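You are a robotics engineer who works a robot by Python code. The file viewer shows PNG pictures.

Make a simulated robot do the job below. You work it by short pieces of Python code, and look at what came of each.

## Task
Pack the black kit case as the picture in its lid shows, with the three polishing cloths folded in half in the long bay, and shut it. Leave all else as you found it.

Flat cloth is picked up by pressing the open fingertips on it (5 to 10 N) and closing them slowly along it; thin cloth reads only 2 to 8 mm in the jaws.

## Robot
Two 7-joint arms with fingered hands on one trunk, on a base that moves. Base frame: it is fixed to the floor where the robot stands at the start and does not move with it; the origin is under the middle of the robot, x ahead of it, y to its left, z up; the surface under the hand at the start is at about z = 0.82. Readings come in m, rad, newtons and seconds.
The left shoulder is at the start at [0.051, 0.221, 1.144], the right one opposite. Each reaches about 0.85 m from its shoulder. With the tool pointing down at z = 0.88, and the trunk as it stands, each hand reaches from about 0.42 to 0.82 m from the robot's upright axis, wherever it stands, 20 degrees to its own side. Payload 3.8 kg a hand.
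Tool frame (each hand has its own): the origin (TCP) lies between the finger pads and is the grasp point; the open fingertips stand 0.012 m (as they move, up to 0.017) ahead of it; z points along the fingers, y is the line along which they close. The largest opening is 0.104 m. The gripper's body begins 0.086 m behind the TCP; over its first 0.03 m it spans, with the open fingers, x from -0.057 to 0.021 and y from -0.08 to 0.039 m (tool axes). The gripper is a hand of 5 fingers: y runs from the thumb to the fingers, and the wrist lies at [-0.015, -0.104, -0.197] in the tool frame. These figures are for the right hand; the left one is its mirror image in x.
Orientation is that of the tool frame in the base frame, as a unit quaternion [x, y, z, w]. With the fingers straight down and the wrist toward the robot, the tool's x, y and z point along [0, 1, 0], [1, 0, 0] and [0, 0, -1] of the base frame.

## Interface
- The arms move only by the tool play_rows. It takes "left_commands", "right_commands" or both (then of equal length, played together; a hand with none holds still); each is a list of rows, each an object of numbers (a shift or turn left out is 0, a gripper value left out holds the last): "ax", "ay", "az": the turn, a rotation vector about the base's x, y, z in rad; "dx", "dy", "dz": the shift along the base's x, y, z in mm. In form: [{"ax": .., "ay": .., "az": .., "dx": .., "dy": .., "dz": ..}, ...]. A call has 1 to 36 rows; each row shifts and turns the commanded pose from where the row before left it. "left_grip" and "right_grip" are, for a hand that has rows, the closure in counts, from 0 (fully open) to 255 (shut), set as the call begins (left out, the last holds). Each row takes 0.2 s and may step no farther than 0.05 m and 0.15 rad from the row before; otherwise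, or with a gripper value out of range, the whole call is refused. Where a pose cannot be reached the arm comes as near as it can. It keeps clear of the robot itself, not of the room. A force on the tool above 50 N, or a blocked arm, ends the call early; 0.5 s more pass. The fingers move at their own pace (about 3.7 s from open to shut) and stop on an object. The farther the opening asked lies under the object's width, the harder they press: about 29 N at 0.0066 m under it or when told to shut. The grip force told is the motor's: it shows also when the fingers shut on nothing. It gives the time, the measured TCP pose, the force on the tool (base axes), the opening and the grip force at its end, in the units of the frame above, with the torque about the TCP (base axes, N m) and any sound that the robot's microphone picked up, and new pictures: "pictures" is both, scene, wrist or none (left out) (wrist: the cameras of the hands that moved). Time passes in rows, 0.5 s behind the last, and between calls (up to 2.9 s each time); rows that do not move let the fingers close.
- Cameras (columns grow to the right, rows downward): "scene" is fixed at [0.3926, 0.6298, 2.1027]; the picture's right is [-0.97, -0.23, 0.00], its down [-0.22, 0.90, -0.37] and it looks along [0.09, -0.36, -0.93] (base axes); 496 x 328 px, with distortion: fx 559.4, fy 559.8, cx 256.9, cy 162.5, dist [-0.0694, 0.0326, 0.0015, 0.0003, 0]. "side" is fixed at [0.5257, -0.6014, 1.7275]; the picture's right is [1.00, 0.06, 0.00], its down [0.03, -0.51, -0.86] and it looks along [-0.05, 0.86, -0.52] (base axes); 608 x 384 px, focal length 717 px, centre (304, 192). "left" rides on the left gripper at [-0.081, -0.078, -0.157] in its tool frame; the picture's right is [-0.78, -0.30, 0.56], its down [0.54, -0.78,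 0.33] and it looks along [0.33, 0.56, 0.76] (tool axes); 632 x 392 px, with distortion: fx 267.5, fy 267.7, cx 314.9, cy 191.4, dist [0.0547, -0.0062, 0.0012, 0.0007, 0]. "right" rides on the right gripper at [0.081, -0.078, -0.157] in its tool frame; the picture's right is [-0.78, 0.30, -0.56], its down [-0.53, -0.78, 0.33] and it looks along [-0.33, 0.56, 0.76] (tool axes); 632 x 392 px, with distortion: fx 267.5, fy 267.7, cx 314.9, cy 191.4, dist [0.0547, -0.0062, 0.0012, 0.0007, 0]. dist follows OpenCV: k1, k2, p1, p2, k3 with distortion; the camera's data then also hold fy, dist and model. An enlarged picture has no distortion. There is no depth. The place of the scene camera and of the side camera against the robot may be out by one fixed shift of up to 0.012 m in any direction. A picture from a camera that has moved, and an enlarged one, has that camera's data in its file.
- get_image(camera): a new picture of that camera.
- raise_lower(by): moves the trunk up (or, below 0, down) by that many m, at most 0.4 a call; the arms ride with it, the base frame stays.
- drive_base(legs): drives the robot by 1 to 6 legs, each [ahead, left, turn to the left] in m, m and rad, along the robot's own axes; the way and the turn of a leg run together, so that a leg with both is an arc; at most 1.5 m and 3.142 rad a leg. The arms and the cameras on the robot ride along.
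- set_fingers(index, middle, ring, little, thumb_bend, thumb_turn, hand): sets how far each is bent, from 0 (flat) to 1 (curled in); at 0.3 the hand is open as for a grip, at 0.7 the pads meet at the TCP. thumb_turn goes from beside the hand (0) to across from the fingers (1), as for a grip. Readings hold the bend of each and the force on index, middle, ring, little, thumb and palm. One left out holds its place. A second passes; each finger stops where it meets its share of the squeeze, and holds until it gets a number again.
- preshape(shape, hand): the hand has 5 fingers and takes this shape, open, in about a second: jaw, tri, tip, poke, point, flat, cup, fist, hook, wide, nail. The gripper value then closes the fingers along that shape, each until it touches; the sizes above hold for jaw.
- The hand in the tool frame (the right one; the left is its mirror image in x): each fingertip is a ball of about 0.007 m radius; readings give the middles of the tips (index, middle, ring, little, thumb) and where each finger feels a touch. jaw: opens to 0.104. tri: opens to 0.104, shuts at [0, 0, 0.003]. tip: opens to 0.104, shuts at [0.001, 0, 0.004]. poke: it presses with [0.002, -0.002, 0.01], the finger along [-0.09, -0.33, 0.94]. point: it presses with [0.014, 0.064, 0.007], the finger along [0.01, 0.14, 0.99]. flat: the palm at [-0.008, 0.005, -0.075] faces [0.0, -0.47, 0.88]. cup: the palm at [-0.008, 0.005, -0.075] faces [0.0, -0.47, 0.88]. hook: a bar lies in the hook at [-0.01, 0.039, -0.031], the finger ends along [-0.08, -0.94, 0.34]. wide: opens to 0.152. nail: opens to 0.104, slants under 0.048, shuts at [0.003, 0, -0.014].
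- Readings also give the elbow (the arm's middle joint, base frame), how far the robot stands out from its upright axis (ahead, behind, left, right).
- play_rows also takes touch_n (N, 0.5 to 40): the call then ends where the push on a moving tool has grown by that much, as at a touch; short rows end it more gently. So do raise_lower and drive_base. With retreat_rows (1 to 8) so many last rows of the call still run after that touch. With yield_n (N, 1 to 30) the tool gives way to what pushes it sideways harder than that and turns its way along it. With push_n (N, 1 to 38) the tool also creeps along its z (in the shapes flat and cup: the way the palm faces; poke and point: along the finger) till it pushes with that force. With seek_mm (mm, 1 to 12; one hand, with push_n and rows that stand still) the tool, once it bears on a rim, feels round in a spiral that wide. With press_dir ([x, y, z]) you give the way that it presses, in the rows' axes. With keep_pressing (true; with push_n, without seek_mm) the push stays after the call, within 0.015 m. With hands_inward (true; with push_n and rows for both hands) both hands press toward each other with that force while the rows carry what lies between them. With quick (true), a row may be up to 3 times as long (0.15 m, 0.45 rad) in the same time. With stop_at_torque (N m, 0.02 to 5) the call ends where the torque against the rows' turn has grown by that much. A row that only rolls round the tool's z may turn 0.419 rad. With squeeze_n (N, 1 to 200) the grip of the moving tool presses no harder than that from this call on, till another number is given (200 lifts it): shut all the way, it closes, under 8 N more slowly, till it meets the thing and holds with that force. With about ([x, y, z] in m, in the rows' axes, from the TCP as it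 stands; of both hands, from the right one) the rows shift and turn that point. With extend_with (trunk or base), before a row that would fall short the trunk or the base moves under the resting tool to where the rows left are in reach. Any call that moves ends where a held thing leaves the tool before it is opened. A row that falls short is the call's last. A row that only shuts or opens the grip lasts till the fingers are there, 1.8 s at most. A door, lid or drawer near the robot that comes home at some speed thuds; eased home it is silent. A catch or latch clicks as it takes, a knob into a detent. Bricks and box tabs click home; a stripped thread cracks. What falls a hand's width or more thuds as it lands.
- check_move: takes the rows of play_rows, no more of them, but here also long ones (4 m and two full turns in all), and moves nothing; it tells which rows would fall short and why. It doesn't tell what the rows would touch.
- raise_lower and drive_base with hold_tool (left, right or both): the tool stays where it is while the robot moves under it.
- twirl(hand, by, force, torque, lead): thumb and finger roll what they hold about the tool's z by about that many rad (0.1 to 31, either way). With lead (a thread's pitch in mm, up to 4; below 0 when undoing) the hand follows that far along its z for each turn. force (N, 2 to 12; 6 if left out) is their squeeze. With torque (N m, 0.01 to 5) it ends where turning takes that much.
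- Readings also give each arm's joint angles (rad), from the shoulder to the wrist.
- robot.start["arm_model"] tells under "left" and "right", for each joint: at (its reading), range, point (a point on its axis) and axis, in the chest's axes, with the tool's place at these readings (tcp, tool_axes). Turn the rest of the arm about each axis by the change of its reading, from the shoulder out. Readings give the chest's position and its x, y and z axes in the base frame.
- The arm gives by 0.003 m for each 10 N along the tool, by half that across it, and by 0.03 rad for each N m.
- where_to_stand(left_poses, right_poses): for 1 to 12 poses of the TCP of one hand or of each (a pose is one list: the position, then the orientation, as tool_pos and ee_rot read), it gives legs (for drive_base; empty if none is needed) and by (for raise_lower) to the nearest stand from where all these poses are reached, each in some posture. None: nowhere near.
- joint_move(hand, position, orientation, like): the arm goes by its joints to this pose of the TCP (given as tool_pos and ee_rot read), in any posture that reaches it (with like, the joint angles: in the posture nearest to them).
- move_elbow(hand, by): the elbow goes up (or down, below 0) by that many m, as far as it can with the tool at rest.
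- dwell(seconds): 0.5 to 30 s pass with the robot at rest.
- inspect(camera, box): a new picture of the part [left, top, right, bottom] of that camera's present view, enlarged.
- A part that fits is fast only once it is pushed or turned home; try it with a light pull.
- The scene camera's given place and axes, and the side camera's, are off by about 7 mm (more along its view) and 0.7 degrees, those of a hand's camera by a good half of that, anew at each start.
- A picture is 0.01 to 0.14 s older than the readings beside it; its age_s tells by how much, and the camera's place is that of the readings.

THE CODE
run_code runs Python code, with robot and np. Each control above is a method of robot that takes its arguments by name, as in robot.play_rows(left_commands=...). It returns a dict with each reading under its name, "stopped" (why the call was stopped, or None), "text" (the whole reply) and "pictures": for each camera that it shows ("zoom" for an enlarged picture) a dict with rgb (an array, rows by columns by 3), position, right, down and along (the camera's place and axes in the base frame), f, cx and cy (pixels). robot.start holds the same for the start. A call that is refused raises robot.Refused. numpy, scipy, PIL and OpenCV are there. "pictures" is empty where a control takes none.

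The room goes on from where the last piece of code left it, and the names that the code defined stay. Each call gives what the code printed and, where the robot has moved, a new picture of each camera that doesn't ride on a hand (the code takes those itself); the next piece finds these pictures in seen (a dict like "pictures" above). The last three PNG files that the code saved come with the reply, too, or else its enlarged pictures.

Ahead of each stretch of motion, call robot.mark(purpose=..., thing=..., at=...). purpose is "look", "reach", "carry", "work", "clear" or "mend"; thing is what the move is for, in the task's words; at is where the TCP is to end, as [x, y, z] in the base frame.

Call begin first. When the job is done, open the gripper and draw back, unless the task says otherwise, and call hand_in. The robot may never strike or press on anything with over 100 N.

Request:
begin()

```text
The code runs in /workdir/runs/start0.
time: 0.0
left_tool_pos: [0.3923, 0.4484, 1.1826]
left_ee_rot: [0.708, 0.706, -0.002, -0.003]
left_contact_force: [0.0, 0.0, 0.0]
left_ft_torque: [0.0, 0.0, 0.0]
left_gripper_width: 0.1036
left_grip_force: 0.1
left_shape: jaw
left_bend: [0.3, 0.3, 0.3, 0.3, 0.3, 0.97]
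left_finger forces: [0.1, 0.0, 0.0, 0.1, 0.1, 0.0]
left_fingertips: [[-0.0054, 0.0585, 0.0024], [0.0104, 0.0587, 0.0041], [0.0278, 0.0597, -0.0003], [0.0433, 0.0566, -0.0195], [0.0002, -0.0593, 0.0022]]
left_joint angles: [0.093, 1.484, 0.873, 1.881, 1.562, -1.765, 0.246]
left_elbow: [0.0701, 0.5143, 1.1399]
right_tool_pos: [0.4959, 0.0377, 1.1919]
right_ee_rot: [0.707, 0.707, -0.003, -0.004]
right_contact_force: [0.0, 0.0, 0.0]
right_ft_torque: [0.0, 0.0, 0.0]
right_gripper_width: 0.1036
right_grip_force: 0.0
right_shape: jaw
right_bend: [0.3, 0.3, 0.3, 0.3, 0.3, 0.97]
right_finger forces: [0.1, 0.0, 0.0, 0.0, 0.0, 0.1]
right_fingertips: [[0.0054, 0.0578, 0.0024], [-0.0109, 0.0586, 0.0046], [-0.0279, 0.0595, 0.0005], [-0.0427, 0.0568, -0.0186], [-0.0001, -0.0595, 0.0026]]
right_joint angles: [2.224, 0.291, -1.433, 1.541, -1.696, 1.665, -1.904]
right_elbow: [0.3011, -0.2772, 1.2879]
trunk travel left (down, up): [-0.223, 0.234]
robot x, y, heading: [-0.0027, -0.0007, -0.002]
stands out: [0.57, 0.32, 0.57, 0.34]
chest position: [0.0119, 0.0, 1.1496]
chest axes: [[0.9896, 0.0, -0.144], [0.0, 1.0, -0.0001], [0.144, 0.0001, 0.9896]]
at 0 s; pictures: scene, side
```

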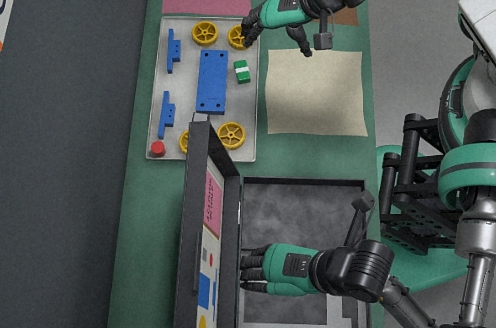

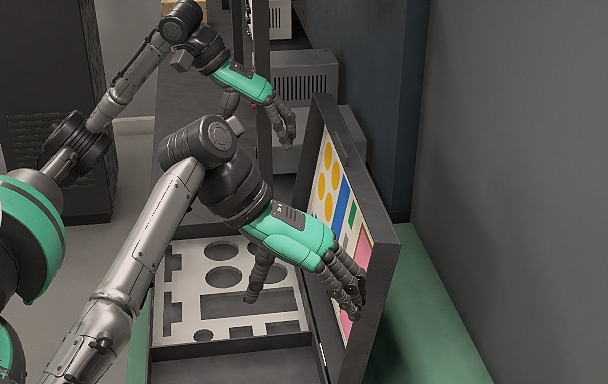

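```python
import numpy as np, cv2
from PIL import Image
print(robot.start.keys())
for k,v in robot.start['pictures'].items():
    print(k,{a:(b if a!='rgb' else b.shape) for a,b in v.items()})
def save(p,name,scale=1):
    im=Image.fromarray(p['rgb'])
    if scale!=1: im=im.resize((int(im.width*scale),int(im.height*scale)),Image.LANCZOS)
    im.save(name)
r=robot.get_image(camera='left'); L0=r['pictures']['left']; save(L0,'l.png',2)
r=robot.get_image(camera='right'); R0=r['pictures']['right']; save(R0,'r.png',2)
r=robot.get_image(camera='scene'); S0=r['pictures']['scene']; save(S0,'s.png',2.5)
print({a:(b if a!='rgb' else b.shape) for a,b in L0.items()})
print(robot.start['arm_model'])
```

```text
dict_keys(['stopped', 'text', 'time', 'left_tool_pos', 'left_ee_rot', 'left_contact_force', 'left_ft_torque', 'left_gripper_width', 'left_grip_force', 'left_shape', 'left_bend', 'left_finger forces', 'left_fingertips', 'left_joint angles', 'left_elbow', 'right_tool_pos', 'right_ee_rot', 'right_contact_force', 'right_ft_torque', 'right_gripper_width', 'right_grip_force', 'right_shape', 'right_bend', 'right_finger forces', 'right_fingertips', 'right_joint angles', 'right_elbow', 'trunk travel left (down, up)', 'robot x, y, heading', 'stands out', 'chest position', 'chest axes', 'pictures', 'arm_model'])
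scene {'position': array([0.3926, 0.6298, 2.1027]), 'right': array([-0.9724, -0.2333,  0.    ]), 'down': array([-0.2165,  0.9021, -0.3732]), 'along': array([ 0.0871, -0.3629, -0.9277]), 'f': 559.4, 'cx': 256.9, 'cy': 162.5, 'fy': 559.8, 'dist': array([-0.0694,  0.0326,  0.0015,  0.0003,  0.    ]), 'model': 'radial', 'age_s': 0.019, 'rgb': (328, 496, 3)}
right {'position': array([0.4193, 0.1185, 1.3493]), 'right': array([ 0.3006, -0.7772,  0.5529]), 'down': array([-0.7805, -0.5336, -0.3258]), 'along': array([ 0.5482, -0.3336, -0.767 ]), 'f': 267.5, 'cx': 314.9, 'cy': 191.4, 'fy': 267.7, 'dist': array([ 0.0547, -0.0062,  0.0012,  0.0007,  0.    ]), 'model': 'radial', 'age_s': 0.034, 'rgb': (392, 632, 3)}
left {'position': array([0.3156, 0.3687, 1.3405]), 'right': array([-0.3022, -0.7753, -0.5547]), 'down': array([-0.7777,  0.5369, -0.3268]), 'along': array([ 0.5512,  0.3327, -0.7652]), 'f': 267.5, 'cx': 314.9, 'cy': 191.4, 'fy': 267.7, 'dist': array([ 0.0547, -0.0062,  0.0012,  0.0007,  0.    ]), 'model': 'radial', 'age_s': 0.039, 'rgb': (392, 632, 3)}
side {'position': array([ 0.5257, -0.6014,  1.7275]), 'right': array([0.9984, 0.0562, 0.    ]), 'down': array([ 0.0289, -0.5144, -0.8571]), 'along': array([-0.0481,  0.8557, -0.5152]), 'f': 716.6, 'cx': 304.0, 'cy': 192.0, 'age_s': 0.032, 'rgb': (384, 608, 3)}
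{'position': array([0.3156, 0.3687, 1.3405]), 'right': array([-0.3022, -0.7753, -0.5547]), 'down': array([-0.7777,  0.5369, -0.3268]), 'along': array([ 0.5512,  0.3327, -0.7652]), 'f': 267.5, 'cx': 314.9, 'cy': 191.4, 'fy': 267.7, 'dist': array([ 0.0547, -0.0062,  0.0012,  0.0007,  0.    ]), 'model': 'radial', 'age_s': 0.039, 'rgb': (392, 632, 3)}
{'left': {'at': [0.09303, 1.48353, 0.87319, 1.88164, 1.56294, -1.76383, 0.24662], 'range': [[-1.15192, 2.96706], [-0.40143, 2.56563], [-2.56563, 2.56563], [0.03491, 2.51327], [-2.86234, 2.86234], [-2.00713, 2.00713], [-3.00197, 3.00197]], 'point': [[0.0397, 0.1519, 0.0002], [0.0397, 0.221, 0.0003], [0.0404, 0.3082, -0.0073], [0.0589, 0.5138, -0.0008], [0.1208, 0.5172, 0.0889], [0.241, 0.4634, 0.2689], [0.2798, 0.4633, 0.2299]], 'axis': [[0.0, -1.0, -0.0001], [0.9957, 0.0, 0.0931], [-0.0081, -0.9962, 0.0866], [0.8226, -0.0559, -0.5659], [-0.5389, 0.2412, -0.8071], [-0.1751, -0.9693, -0.1728], [-0.7053, 0.001, 0.7089]], 'slides': [False, False, False, False, False, False, False], 'tcp': [0.3714, 0.4482, 0.0878], 'tool_axes': [[0.002, 1.0, 0.0006], [0.9906, -0.0021, 0.1367], [0.1367, 0.0003, -0.9906]]}, 'right': {'at': [2.22337, 0.29077, -1.43379, 1.5413, -1.69629, 1.66557, -1.9045], 'range': [[-1.15192, 2.96706], [-0.40143, 2.56563], [-2.56563, 2.56563], [0.03491, 2.51327], [-2.86234, 2.86234], [-2.00713, 2.00713], [-3.00197, 3.00197]], 'point': [[0.0397, -0.1522, 0.0002], [0.0397, -0.2212, 0.0002], [0.1064, -0.2464, 0.0512], [0.2662, -0.2769, 0.1784], [0.3059, -0.1876, 0.2267], [0.3427, 0.0221, 0.2932], [0.3814, 0.0222, 0.2541]], 'axis': [[0.0, -1.0, -0.0001], [0.6074, 0.0001, -0.7944], [0.7611, -0.2868, 0.5818], [-0.6328, -0.131, 0.7632], [0.165, 0.9401, 0.2982], [-0.6714, 0.3285, -0.6643], [0.7036, 0.0012, -0.7106]], 'slides':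 [False, False, False, False, False, False, False], 'tcp': [0.4727, 0.0374, 0.1118], 'tool_axes': [[-0.0001, 1.0, 0.0016], [0.9909, -0.0001, 0.1343], [0.1343, 0.0016, -0.9909]]}}
at 0 s; pictures: l.png, r.png, s.png
```

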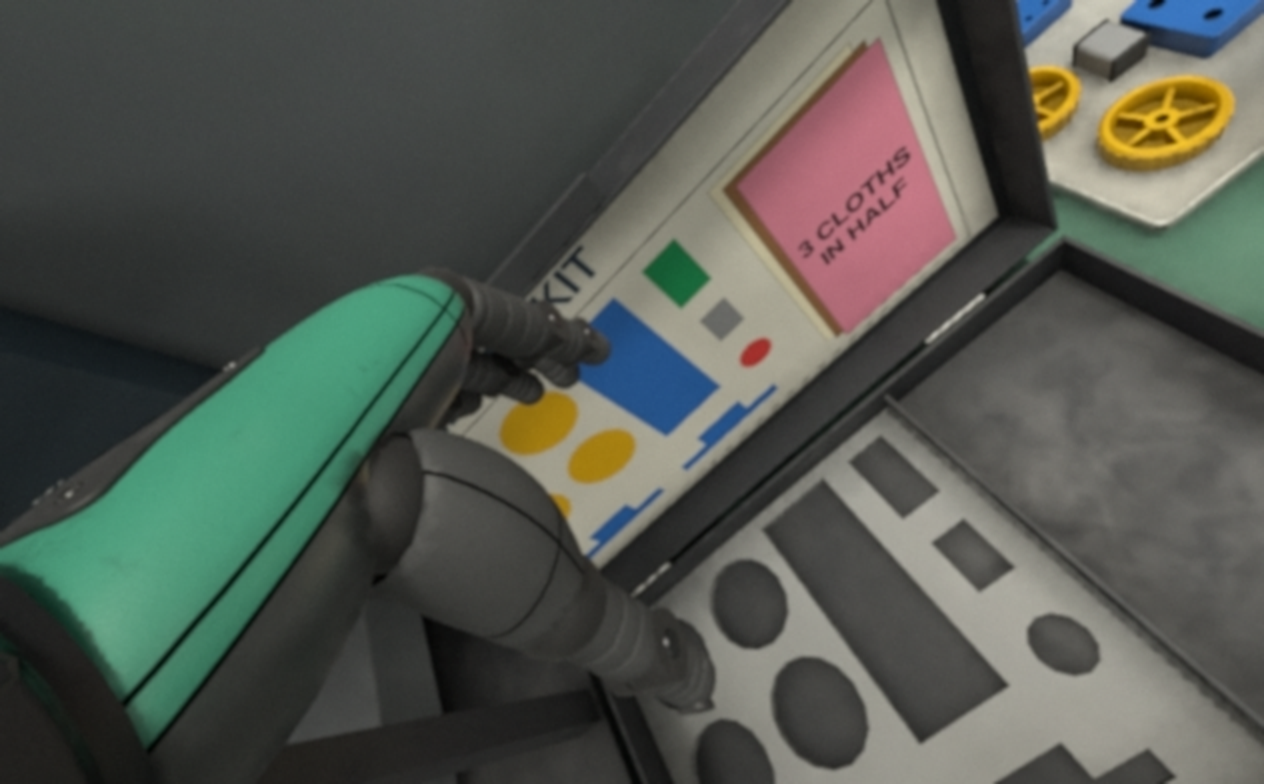

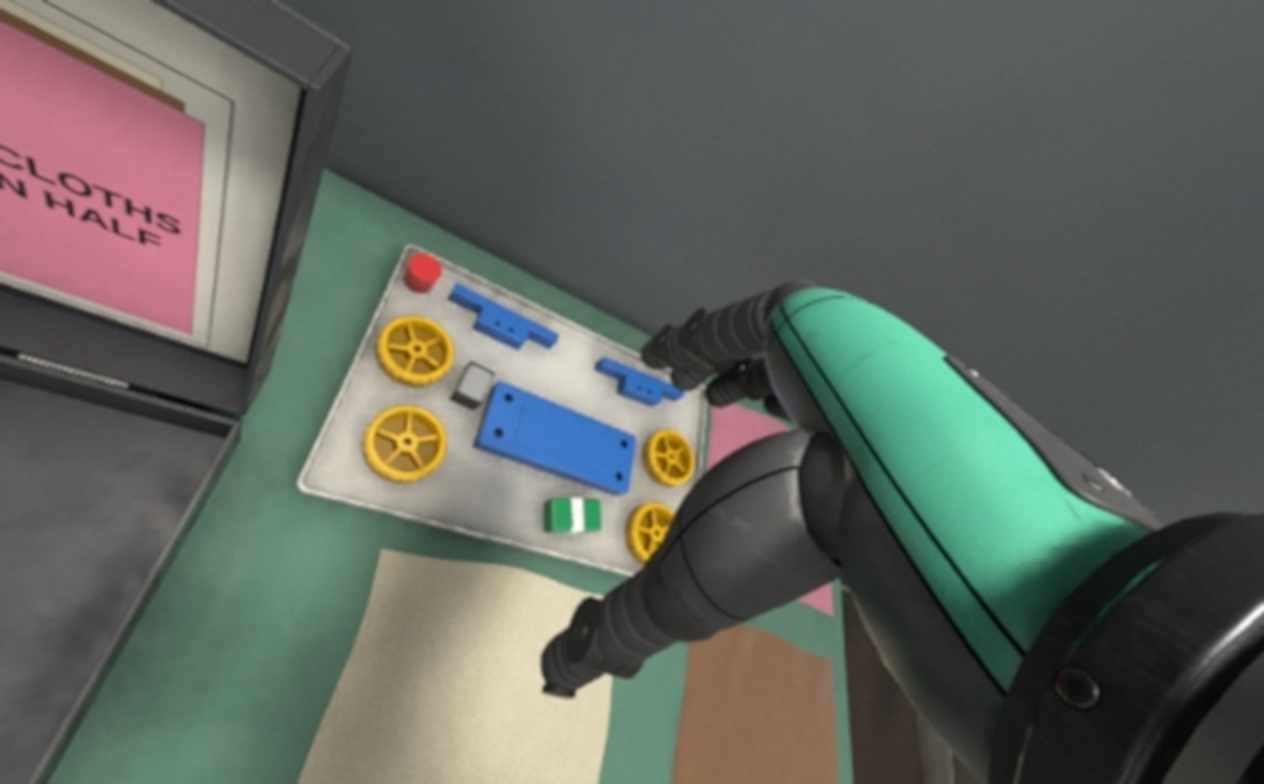

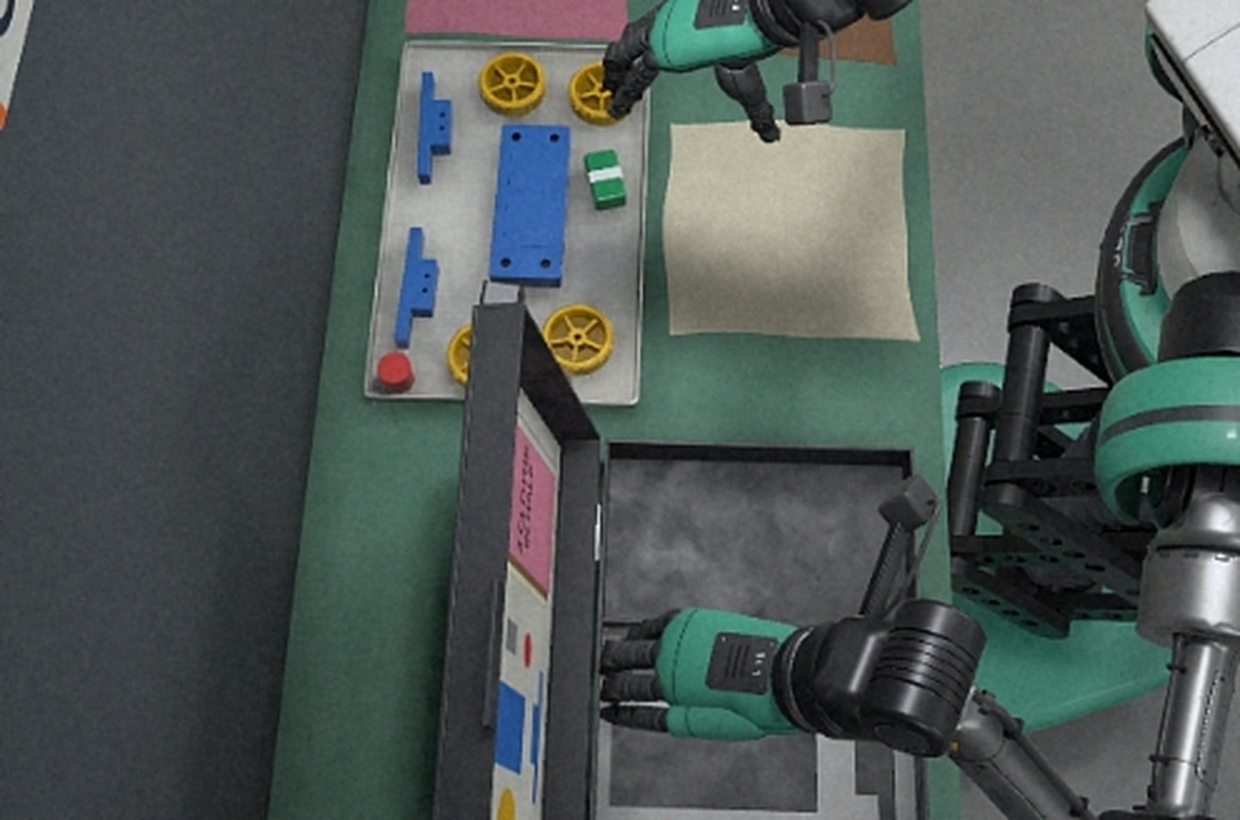

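```python
Z={}
def insp(cam,box,name,key=None):
    r=robot.inspect(camera=cam,box=box); p=r['pictures']['zoom']; save(p,name); Z[key or name]=p
    print(name,p['rgb'].shape,p['f'],p['cx'],p['cy'])
    return p
p=insp('side',[140,200,340,384],'a.png','side_case')
p=insp('side',[280,80,420,384],'b.png','side_lid')
p=insp('scene',[130,0,290,175],'c.png','scene_tray')
print({a:(b if a!='rgb' else b.shape) for a,b in p.items()})
```

```text
a.png (384, 608, 3) 1495.4 437.6 -16.7
b.png (384, 608, 3) 905.1 245.9 141.5
c.png (324, 496, 3) 1027.3 335.0 301.2
{'position': array([0.3926, 0.6298, 2.1027]), 'right': array([-0.9724, -0.2333,  0.    ]), 'down': array([-0.2165,  0.9021, -0.3732]), 'along': array([ 0.0871, -0.3629, -0.9277]), 'f': 1027.3, 'cx': 335.0, 'cy': 301.2, 'age_s': 0.019, 'rgb': (324, 496, 3)}
at 0 s; pictures: a.png, b.png, c.png
```

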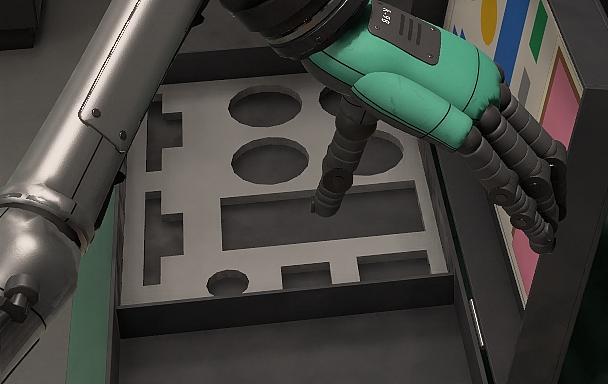

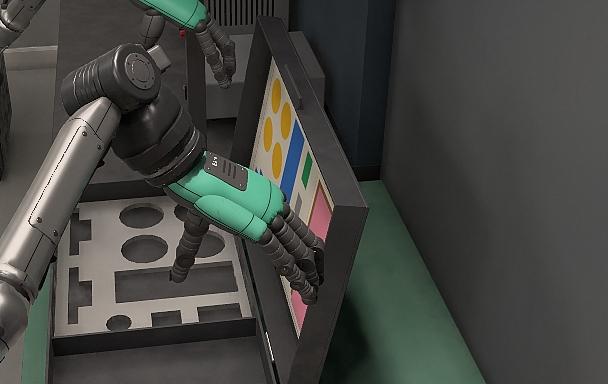

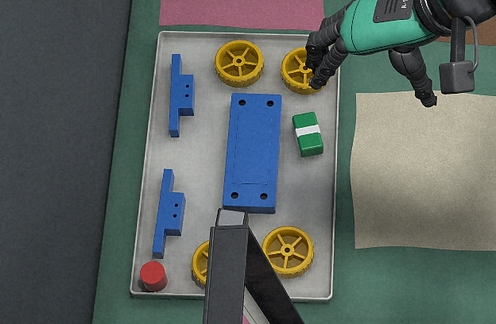

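```python
from scipy.spatial.transform import Rotation as Rot
def ray(p,u,v):
    if 'dist' in p and p['dist'] is not None:
        K=np.array([[p['f'],0,p['cx']],[0,p.get('fy',p['f']),p['cy']],[0,0,1]])
        x,y=cv2.undistortPoints(np.array([[[u,v]]],float),K,np.array(p['dist']))[0,0]
    else:
        x=(u-p['cx'])/p['f']; y=(v-p['cy'])/p.get('fy',p['f'])
    d=p['right']*x+p['down']*y+p['along']
    return np.array(p['position']),d/np.linalg.norm(d)
def onz(p,u,v,z):
    o,d=ray(p,u,v); return o+d*(z-o[2])/d[2]
def proj(p,P):
    P=np.asarray(P,float); q=P-p['position']
    zz=q@p['along']; x=(q@p['right'])/zz; y=(q@p['down'])/zz
    if 'dist' in p and p['dist'] is not None:
        k1,k2,p1,p2,k3=p['dist']; r2=x*x+y*y; s=1+k1*r2+k2*r2*r2+k3*r2**3
        x,y=x*s+2*p1*x*y+p2*(r2+2*x*x), y*s+p1*(r2+2*y*y)+2*p2*x*y
    return np.stack([p['f']*x+p['cx'],p.get('fy',p['f'])*y+p['cy']],-1),zz
def tri(obs):
    A=np.zeros((3,3));b=np.zeros(3);rs=[]
    for p,u,v in obs:
        o,d=ray(p,u,v);M=np.eye(3)-np.outer(d,d);A+=M;b+=M@o;rs.append((o,M))
    X=np.linalg.solve(A,b)
    return X,[round(float(np.linalg.norm(M@(X-o))),4) for o,M in rs]
def tiles(cam,box,nx,ny):
    l,t,r_,b=box; out=[]
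    for i in range(nx):
        for j in range(ny):
            w=(r_-l)/nx;h=(b-t)/ny
            bx=[int(l+i*w),int(t+j*h),int(np.ceil(l+(i+1)*w)),int(np.ceil(t+(j+1)*h))]
            out.append(robot.inspect(camera=cam,box=bx)['pictures']['zoom'])
    return out
def ortho(ps,z,xr,yr,res=0.0005,name=None,grid=0.05,gain=1.0):
    # image: up=+x, left=+y
    if isinstance(ps,dict): ps=[ps]
    xs=np.arange(xr[1],xr[0],-res); ys=np.arange(yr[1],yr[0],-res)
    X,Y=np.meshgrid(xs,ys,indexing='ij'); P=np.stack([X,Y,np.full_like(X,z)],-1)
    img=np.zeros(X.shape+(3,),np.uint8); best=np.full(X.shape,-1e9)
    for p in ps:
        uv,zz=proj(p,P); h,w=p['rgb'].shape[:2]
        q=P-p['position']; cosang=zz/np.linalg.norm(q,axis=-1)
        m=np.minimum(np.minimum(uv[...,0],w-1-uv[...,0]),np.minimum(uv[...,1],h-1-uv[...,1]))
        ok=(m>=0)&(zz>0)&(cosang>0.4)
        sc=np.where(ok,p['f']*10+m,-1e9)
        im=cv2.remap(p['rgb'],uv[...,0].astype(np.float32),uv[...,1].astype(np.float32),cv2.INTER_CUBIC)
        u=ok&(sc>best); img[u]=im[u]; best[u]=sc[u]
    if gain!=1: img=np.clip(255*(img/255.)**(1/gain),0,255).astype(np.uint8)
    raw=img.copy()
    if grid:
        for gx in np.arange(np.ceil(xr[0]/grid)*grid,xr[1],grid):
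            i=int(round((xr[1]-gx)/res)); cv2.line(img,(0,i),(12,i),(255,255,0),1); cv2.putText(img,'%.2f'%gx,(14,i+4),0,0.4,(255,255,0),1)
            for gy in np.arange(np.ceil(yr[0]/grid)*grid,yr[1],grid):
                j=int(round((yr[1]-gy)/res)); cv2.drawMarker(img,(j,i),(255,0,255),cv2.MARKER_CROSS,7,1)
        for gy in np.arange(np.ceil(yr[0]/grid)*grid,yr[1],grid):
            j=int(round((yr[1]-gy)/res)); cv2.putText(img,'%.2f'%gy,(j-14,12),0,0.4,(255,255,0),1)
    if name: Image.fromarray(img).save(name)
    return raw
ST=tiles('scene',[100,0,400,328],3,5)
print([ (p['f'],p['rgb'].shape) for p in ST])
_=ortho(ST,0.82,(0.15,0.85),(-0.35,0.75),0.0008,'o.png',gain=1.3)
SD=tiles('side',[130,80,430,384],3,5)
_=ortho(SD,0.86,(0.15,0.7),(0.2,0.9),0.0006,'o2.png',gain=1.6)
```

```text
[(2680.5, (324, 496, 3)), (2677.1, (324, 496, 3)), (2735.1, (324, 496, 3)), (2683.8, (324, 496, 3)), (2697.2, (324, 496, 3)), (2707.5, (324, 496, 3)), (2697.2, (324, 496, 3)), (2749.1, (324, 496, 3)), (2700.7, (324, 496, 3)), (2721.2, (324, 496, 3)), (2687.1, (324, 496, 3)), (2680.5, (324, 496, 3)), (2738.6, (324, 496, 3)), (2690.5, (324, 496, 3)), (2704.1, (324, 496, 3))]
at 0 s; pictures: o.png, o2.png
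```

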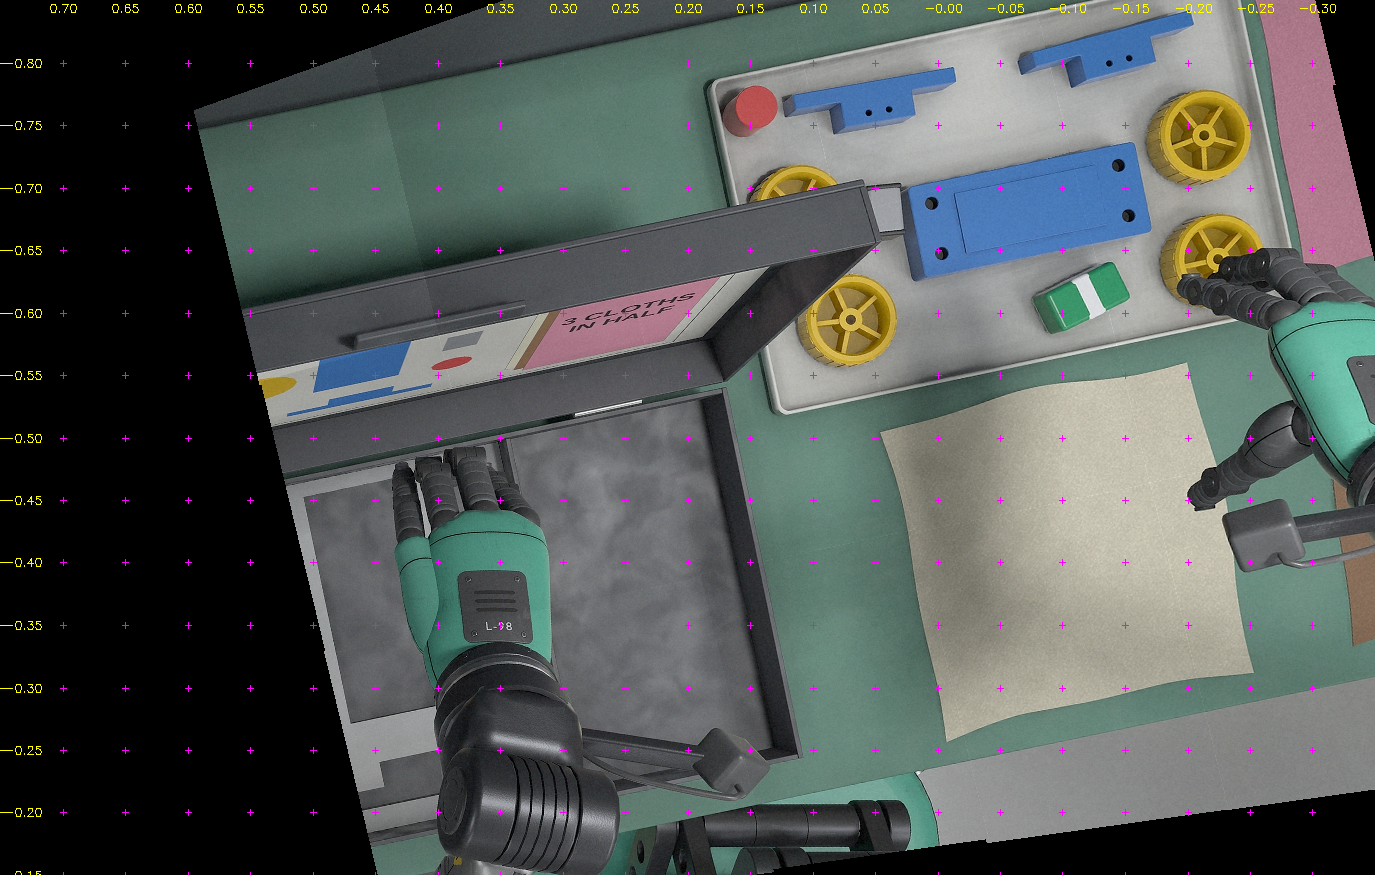

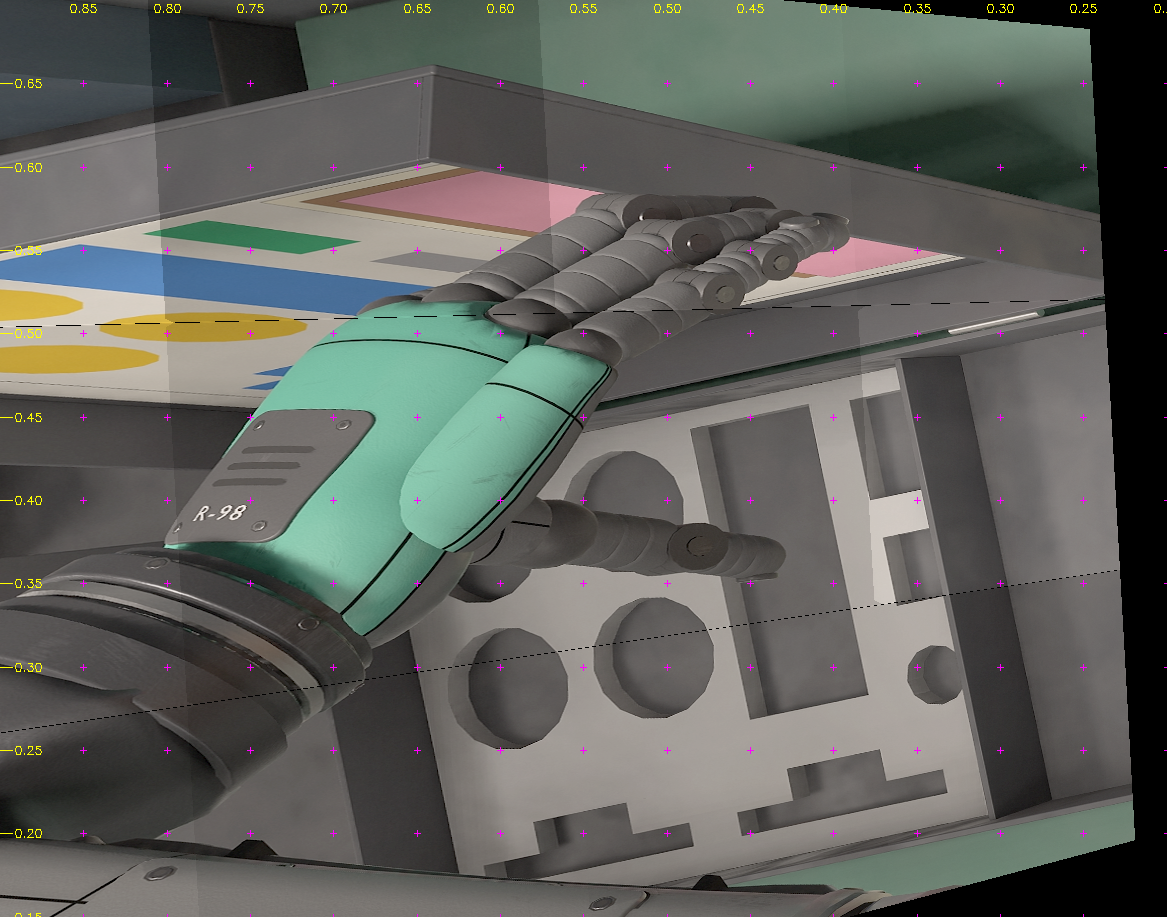

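```python
RT=tiles('right',[0,60,500,392],4,4)
print([round(p['f']) for p in RT])
_=ortho(RT,0.82,(0.15,0.95),(-0.75,0.35),0.0008,'o.png',gain=1.3)
LT=tiles('left',[240,0,632,392],3,4)
_=ortho(LT,0.845,(0.15,0.8),(-0.1,0.75),0.0007,'o2.png',gain=1.6)
p=insp('left',[230,0,520,290],'c.png','left_lid')
```

```text
[1283, 1288, 1282, 1287, 1267, 1260, 1267, 1292, 1275, 1258, 1275, 1322, 1267, 1260, 1267, 1292]
c.png (389, 632, 3) 366.8 237.4 255.7
at 0 s; pictures: o.png, o2.png, c.png
```

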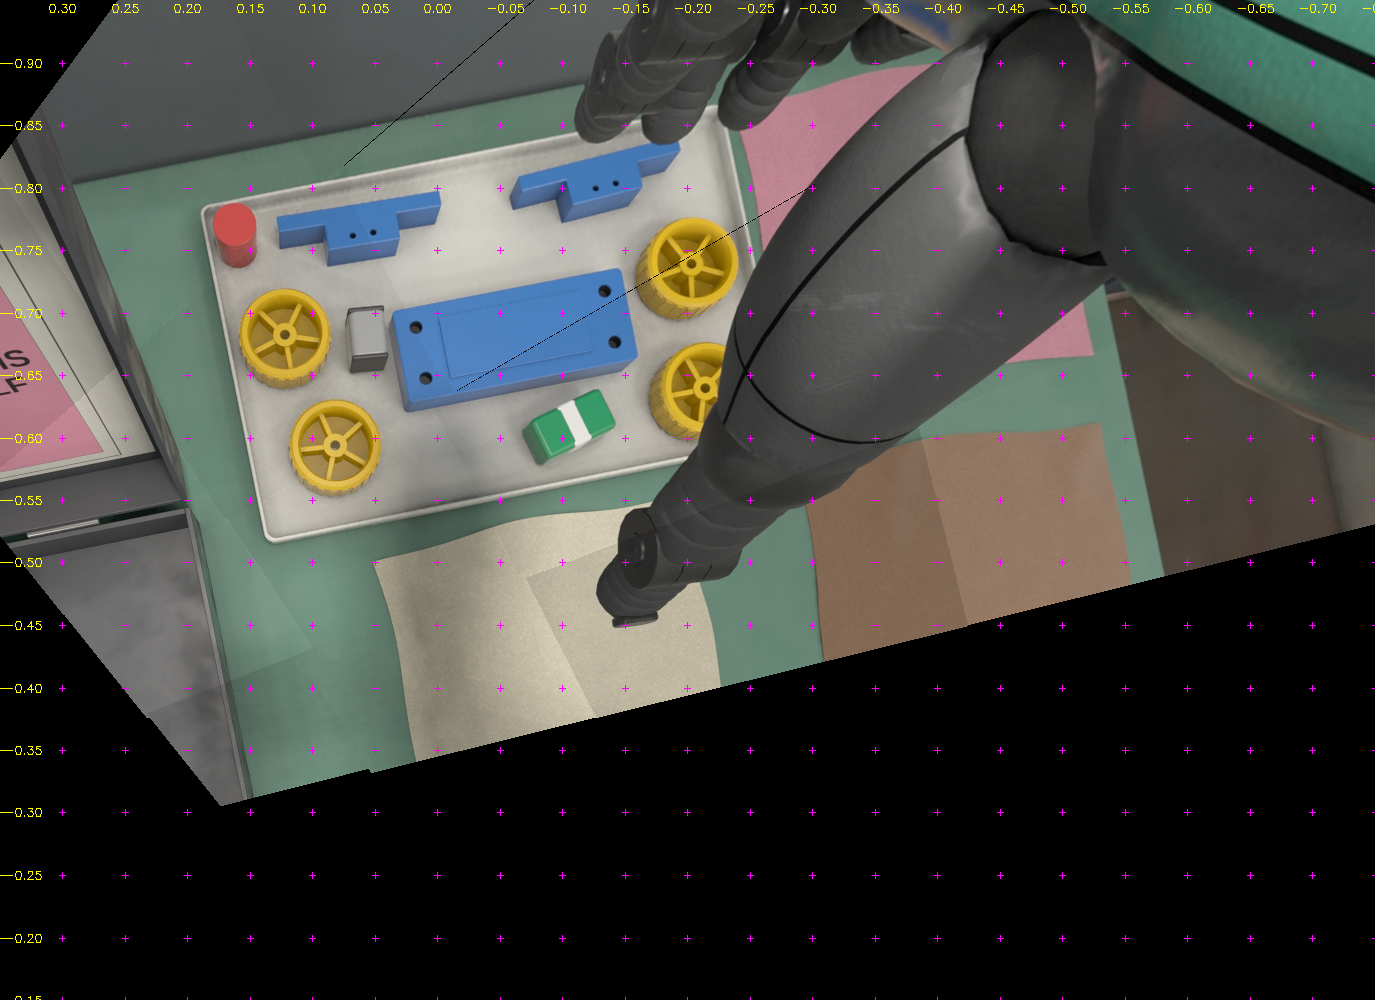

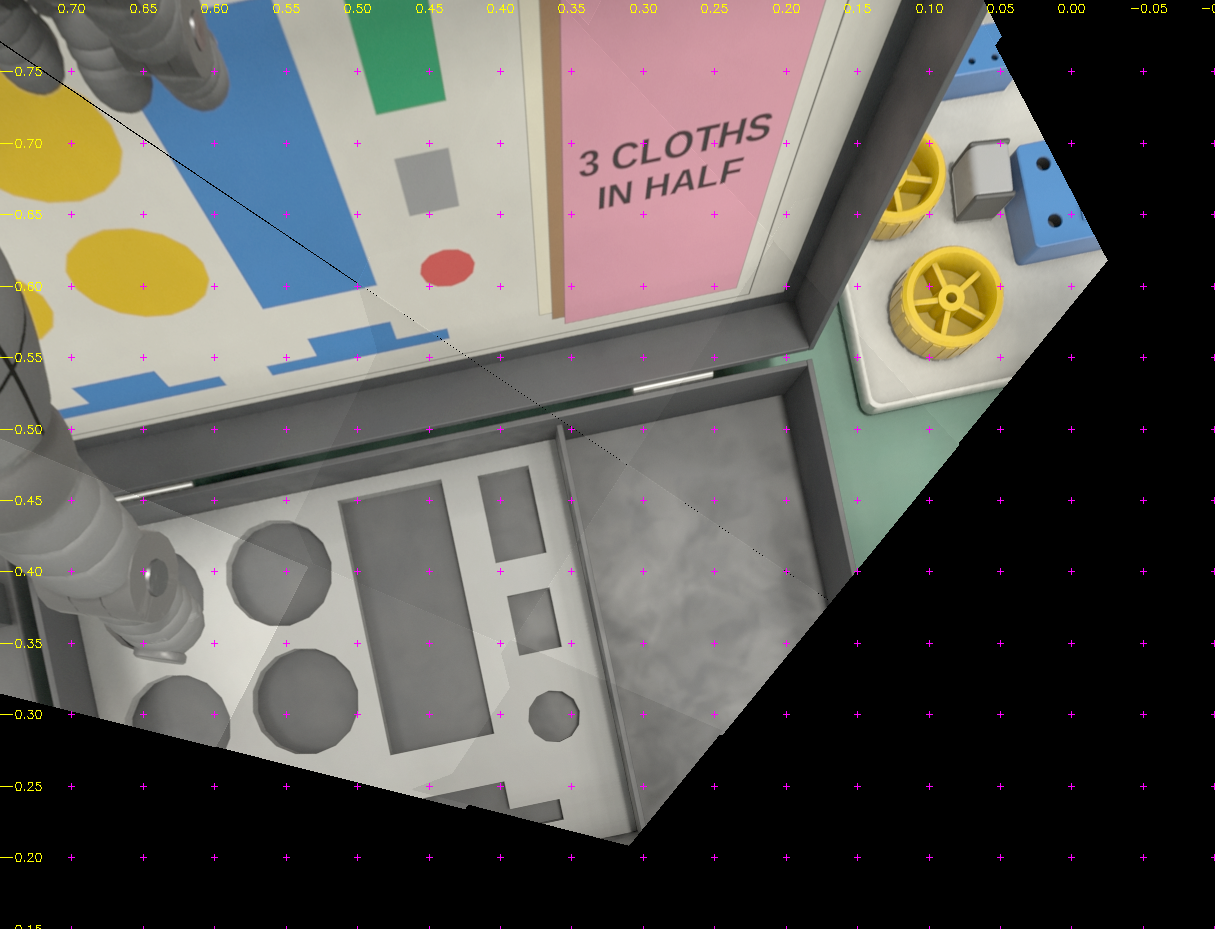

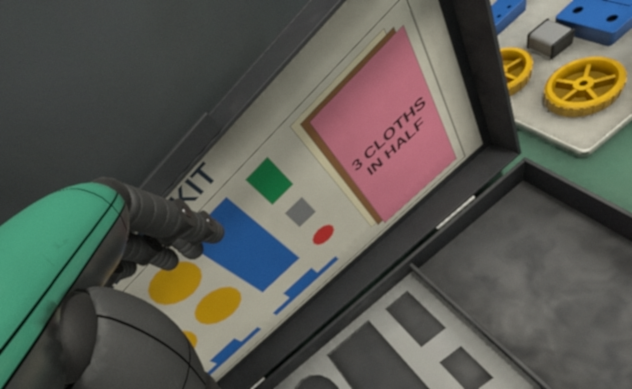

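```python
TH=np.radians(12.0)
U=np.array([np.cos(TH),np.sin(TH),0]);V=np.array([-np.sin(TH),np.cos(TH),0]);W=np.array([0,0,1.])
def B(u,v,z): return U*u+V*v+W*z
def T(P): P=np.asarray(P); return np.array([P@U,P@V,P[2]])
def orthoT(ps,z,ur,vr,res=0.0005,name=None,grid=0.05,gain=1.0,polys=None):
    if isinstance(ps,dict): ps=[ps]
    us=np.arange(ur[1],ur[0],-res); vs=np.arange(vr[1],vr[0],-res)
    A,Bv=np.meshgrid(us,vs,indexing='ij'); P=A[...,None]*U+Bv[...,None]*V+W*z
    img=np.zeros(A.shape+(3,),np.uint8); best=np.full(A.shape,-1e9)
    for p in ps:
        uv,zz=proj(p,P); h,w=p['rgb'].shape[:2]
        q=P-p['position']; cosang=zz/np.linalg.norm(q,axis=-1)
        m=np.minimum(np.minimum(uv[...,0],w-1-uv[...,0]),np.minimum(uv[...,1],h-1-uv[...,1]))
        ok=(m>=0)&(zz>0.01)&(cosang>0.45)
        sc=np.where(ok,round(np.log2(p['f']))*1000+m,-1e9)
        im=cv2.remap(p['rgb'],np.clip(uv[...,0],-10,5000).astype(np.float32),np.clip(uv[...,1],-10,5000).astype(np.float32),cv2.INTER_CUBIC,borderMode=cv2.BORDER_REPLICATE)
        u=ok&(sc>best); img[u]=im[u]; best[u]=sc[u]
    if gain!=1: img=np.clip(255*(img/255.)**(1/gain),0,255).astype(np.uint8)
    raw=img.copy()
    if grid:
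        for gx in np.arange(np.ceil(ur[0]/grid)*grid,ur[1],grid):
            i=int(round((ur[1]-gx)/res)); cv2.putText(img,'%.2f'%gx,(2,i+4),0,0.4,(255,255,0),1)
            for gy in np.arange(np.ceil(vr[0]/grid)*grid,vr[1],grid):
                j=int(round((vr[1]-gy)/res)); cv2.drawMarker(img,(j,i),(255,0,255),cv2.MARKER_CROSS,7,1)
        for gy in np.arange(np.ceil(vr[0]/grid)*grid,vr[1],grid):
            j=int(round((vr[1]-gy)/res)); cv2.putText(img,'%.2f'%gy,(j-14,12),0,0.4,(255,255,0),1)
    if polys:
        for pl,col in polys:
            pl=np.asarray(pl); pts=np.stack([(vr[1]-pl[:,1])/res,(ur[1]-pl[:,0])/res],-1)
            cv2.polylines(img,[np.round(pts*16).astype(np.int32)],True,col,1,cv2.LINE_AA,4)
    if name: Image.fromarray(img).save(name)
    return raw
_=orthoT(ST,0.82,(0.5,0.84),(-0.46,0.06),0.0004,'o.png',gain=1.2)
_=orthoT(RT,0.82,(0.5,0.84),(-0.46,0.06),0.0004,'o2.png',gain=1.2)
_=orthoT(LT,0.84,(0.25,0.70),(-0.1,0.65),0.0005,'o3.png',gain=1.5)
```

```text
at 0 s; pictures: o.png, o2.png, o3.png
```

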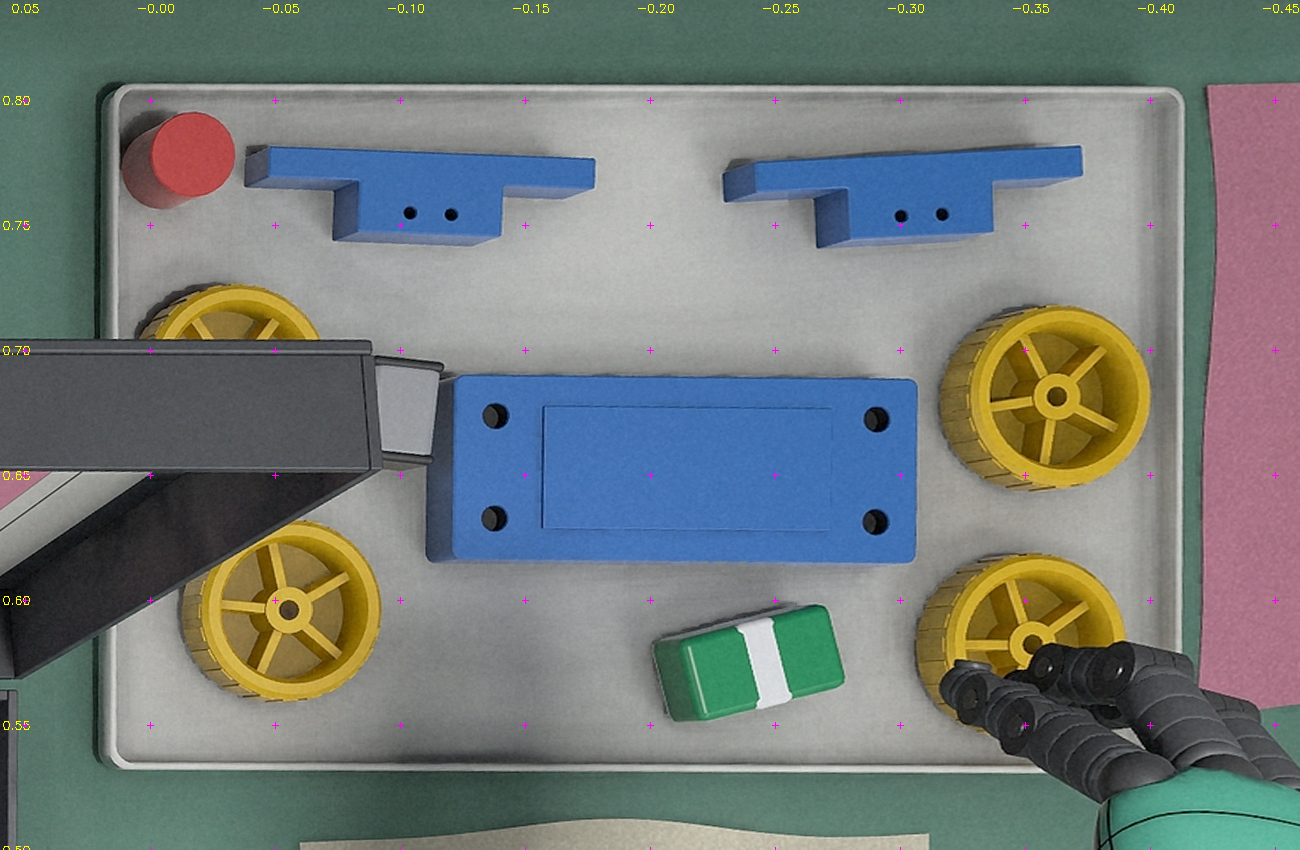

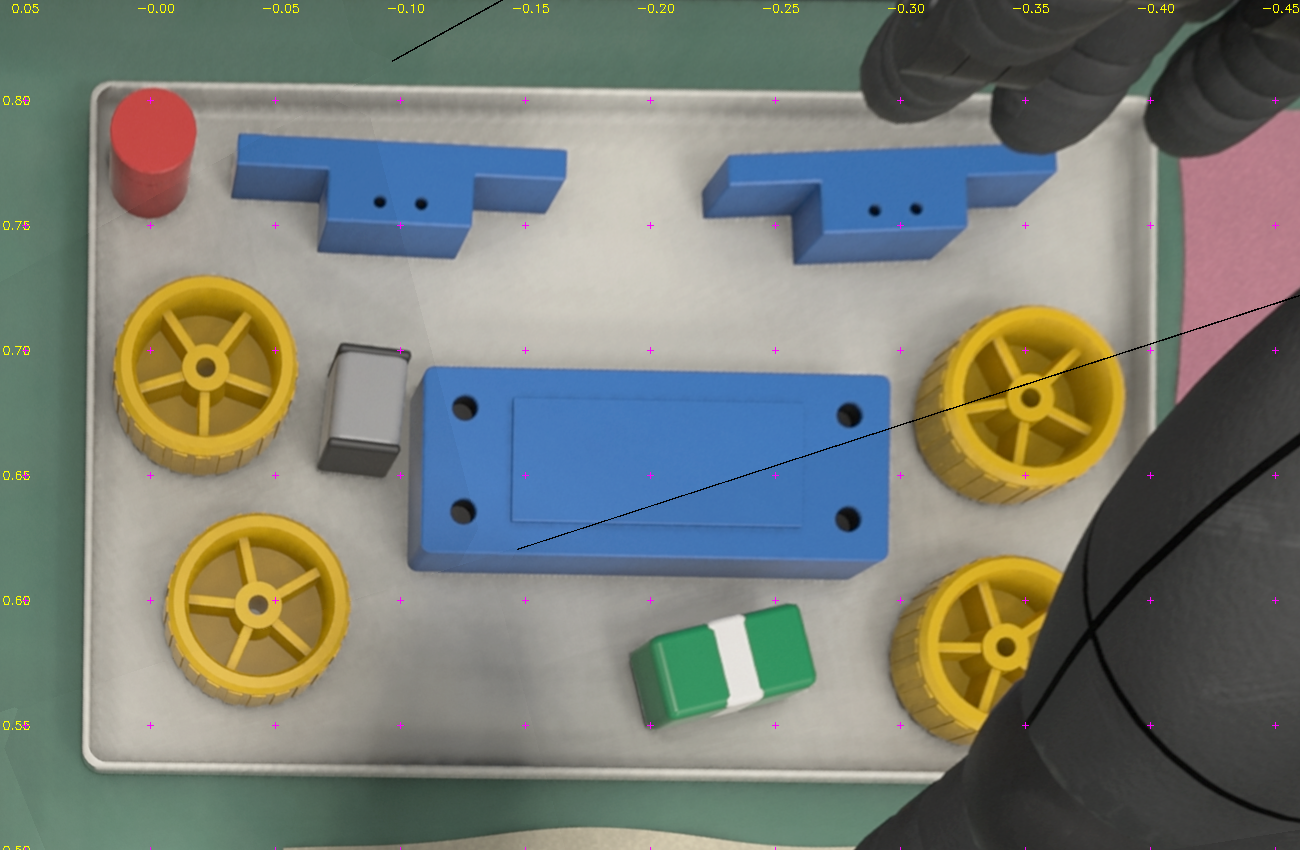

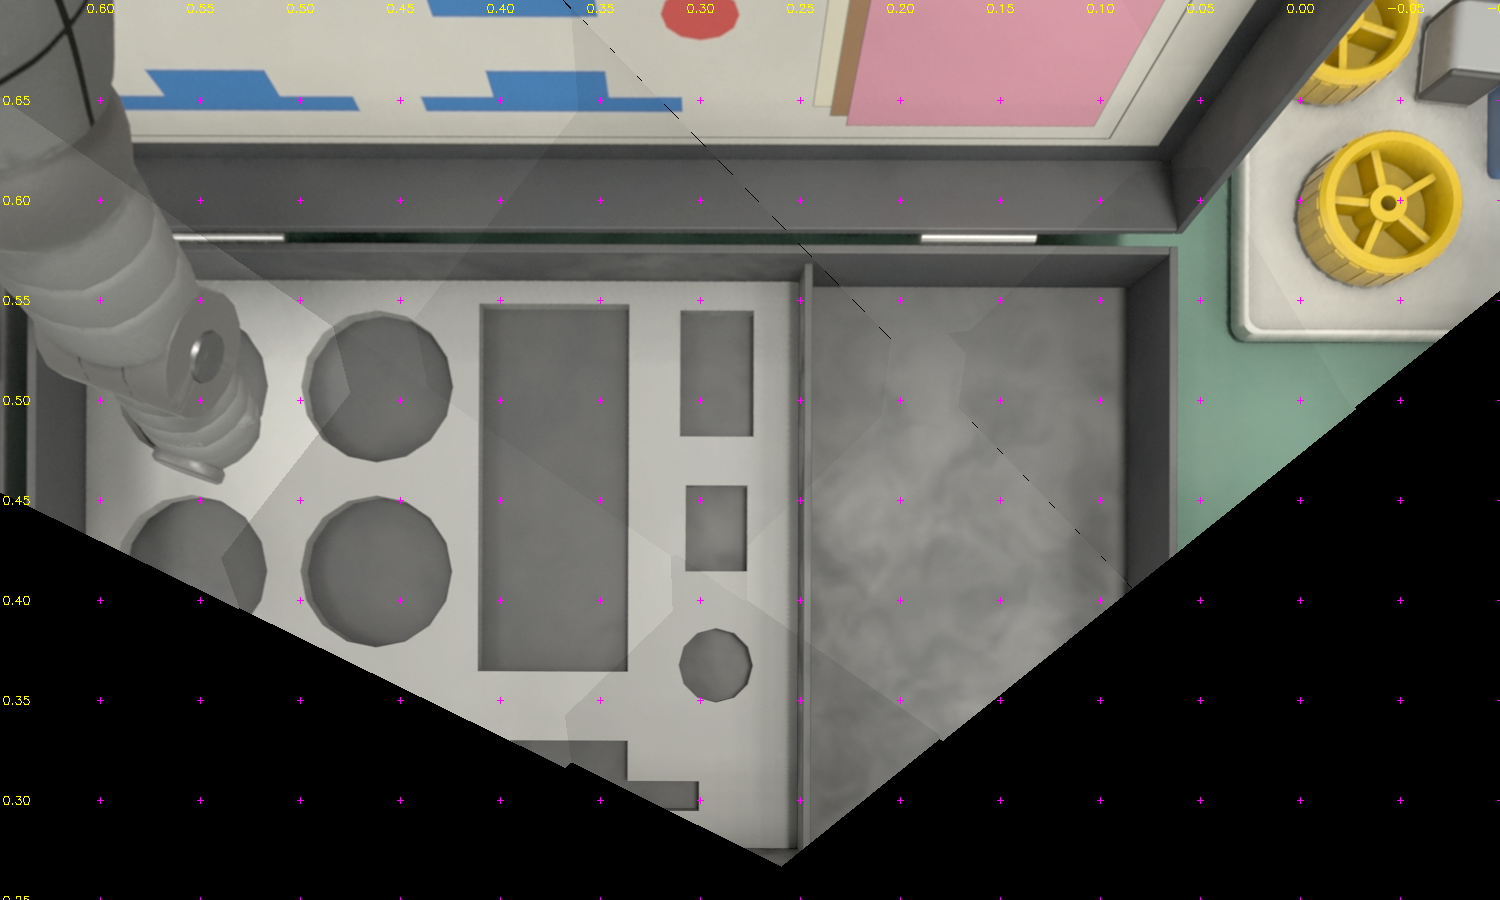

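```python
AM=robot.start['arm_model']
def fk(hand,q):
    m=AM[hand]; R=np.eye(3); t=np.zeros(3); pts=[]; axs=[]
    for i in range(7):
        p=np.array(m['point'][i]); a=np.array(m['axis'][i]); a=a/np.linalg.norm(a)
        pts.append(R@p+t); axs.append(R@a)
        Ri=Rot.from_rotvec(a*(q[i]-m['at'][i])).as_matrix()
        t=t+R@(p-Ri@p); R=R@Ri
    return R@np.array(m['tcp'])+t, R@np.array(m['tool_axes']).T, np.array(pts), np.array(axs)
s=robot.start
Cp=np.array(s['chest position']); CR=np.array(s['chest axes']).T
for h in ['left','right']:
    p,R,pts,axs=fk(h,s[h+'_joint angles']); print(h,CR@p+Cp,s[h+'_tool_pos'],Rot.from_matrix(CR@R).as_quat()); print((pts@CR.T+Cp).round(3))
    p,R,pts,axs=fk(h,np.zeros(7)); print(p.round(3),R.round(2),pts.round(3),axs.round(2))
for z in (0.1,0.2,0.3):
    print(z,[T(onz(S0,u,v,z)).round(3) for u,v in [(378,146),(400,146),(385,292),(465,275)]])
p=insp('scene',[340,110,496,328],'a.png')
p=insp('side',[225,190,385,330],'b.png','hand_side')
p=insp('side',[0,150,260,384],'c.png')
```

```text
left [0.39195389 0.44861246 1.18289988] [0.3923, 0.4484, 1.1826] [ 0.70756935  0.70663069 -0.00251782 -0.00351496]
[[0.051 0.152 1.144]
 [0.051 0.221 1.144]
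 [0.051 0.308 1.137]
 [0.07  0.514 1.14 ]
 [0.144 0.517 1.22 ]
 [0.289 0.464 1.381]
 [0.322 0.463 1.337]]
[ 0.005  0.206 -0.84 ] [[ 0.   0.8 -0.6]
 [ 1.  -0.   0. ]
 [ 0.  -0.6 -0.8]] [[ 0.04   0.152  0.   ]
 [ 0.04   0.221  0.   ]
 [ 0.04   0.221 -0.087]
 [ 0.069  0.221 -0.292]
 [ 0.04   0.221 -0.397]
 [ 0.04   0.221 -0.62 ]
 [ 0.04   0.221 -0.675]] [[ 0. -1. -0.]
 [ 1.  0.  0.]
 [-0. -0.  1.]
 [-0. -1. -0.]
 [-0. -0.  1.]
 [-0. -1. -0.]
 [-0. -0.  1.]]
right [0.49575732 0.03756983 1.19278999] [0.4959, 0.0377, 1.1919] [ 0.70716579  0.70703144 -0.00206389 -0.00433935]
[[ 0.051 -0.152  1.144]
 [ 0.051 -0.221  1.144]
 [ 0.125 -0.246  1.185]
 [ 0.301 -0.277  1.288]
 [ 0.347 -0.188  1.33 ]
 [ 0.393  0.022  1.391]
 [ 0.426  0.022  1.347]]
[ 0.005 -0.206 -0.84 ] [[ 0.   0.8 -0.6]
 [ 1.  -0.  -0. ]
 [-0.  -0.6 -0.8]] [[ 0.04  -0.152  0.   ]
 [ 0.04  -0.221  0.   ]
 [ 0.04  -0.221 -0.087]
 [ 0.069 -0.221 -0.292]
 [ 0.04  -0.221 -0.397]
 [ 0.04  -0.221 -0.62 ]
 [ 0.04  -0.221 -0.675]] [[ 0. -1. -0.]
 [-1.  0. -0.]
 [ 0.  0. -1.]
 [-0. -1. -0.]
 [ 0.  0. -1.]
 [-0. -1.  0.]
 [ 0. -0. -1.]]
0.1 [array([ 0.064, -0.353,  0.1  ]), array([-0.023, -0.356,  0.1  ]), array([0.068, 0.212, 0.1  ]), array([-0.226,  0.146,  0.1  ])]
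0.2 [array([ 0.086, -0.309,  0.2  ]), array([ 0.004, -0.311,  0.2  ]), array([0.091, 0.228, 0.2  ]), array([-0.189,  0.165,  0.2  ])]
0.3 [array([ 0.109, -0.264,  0.3  ]), array([ 0.03 , -0.267,  0.3  ]), array([0.113, 0.244, 0.3  ]), array([-0.152,  0.185,  0.3  ])]
a.png (324, 496, 3) 820.7 109.1 78.1
b.png (384, 608, 3) 1965.4 301.3 5.5
c.png (384, 608, 3) 1175.9 498.9 68.9
at 0 s; pictures: a.png, b.png, c.png
```

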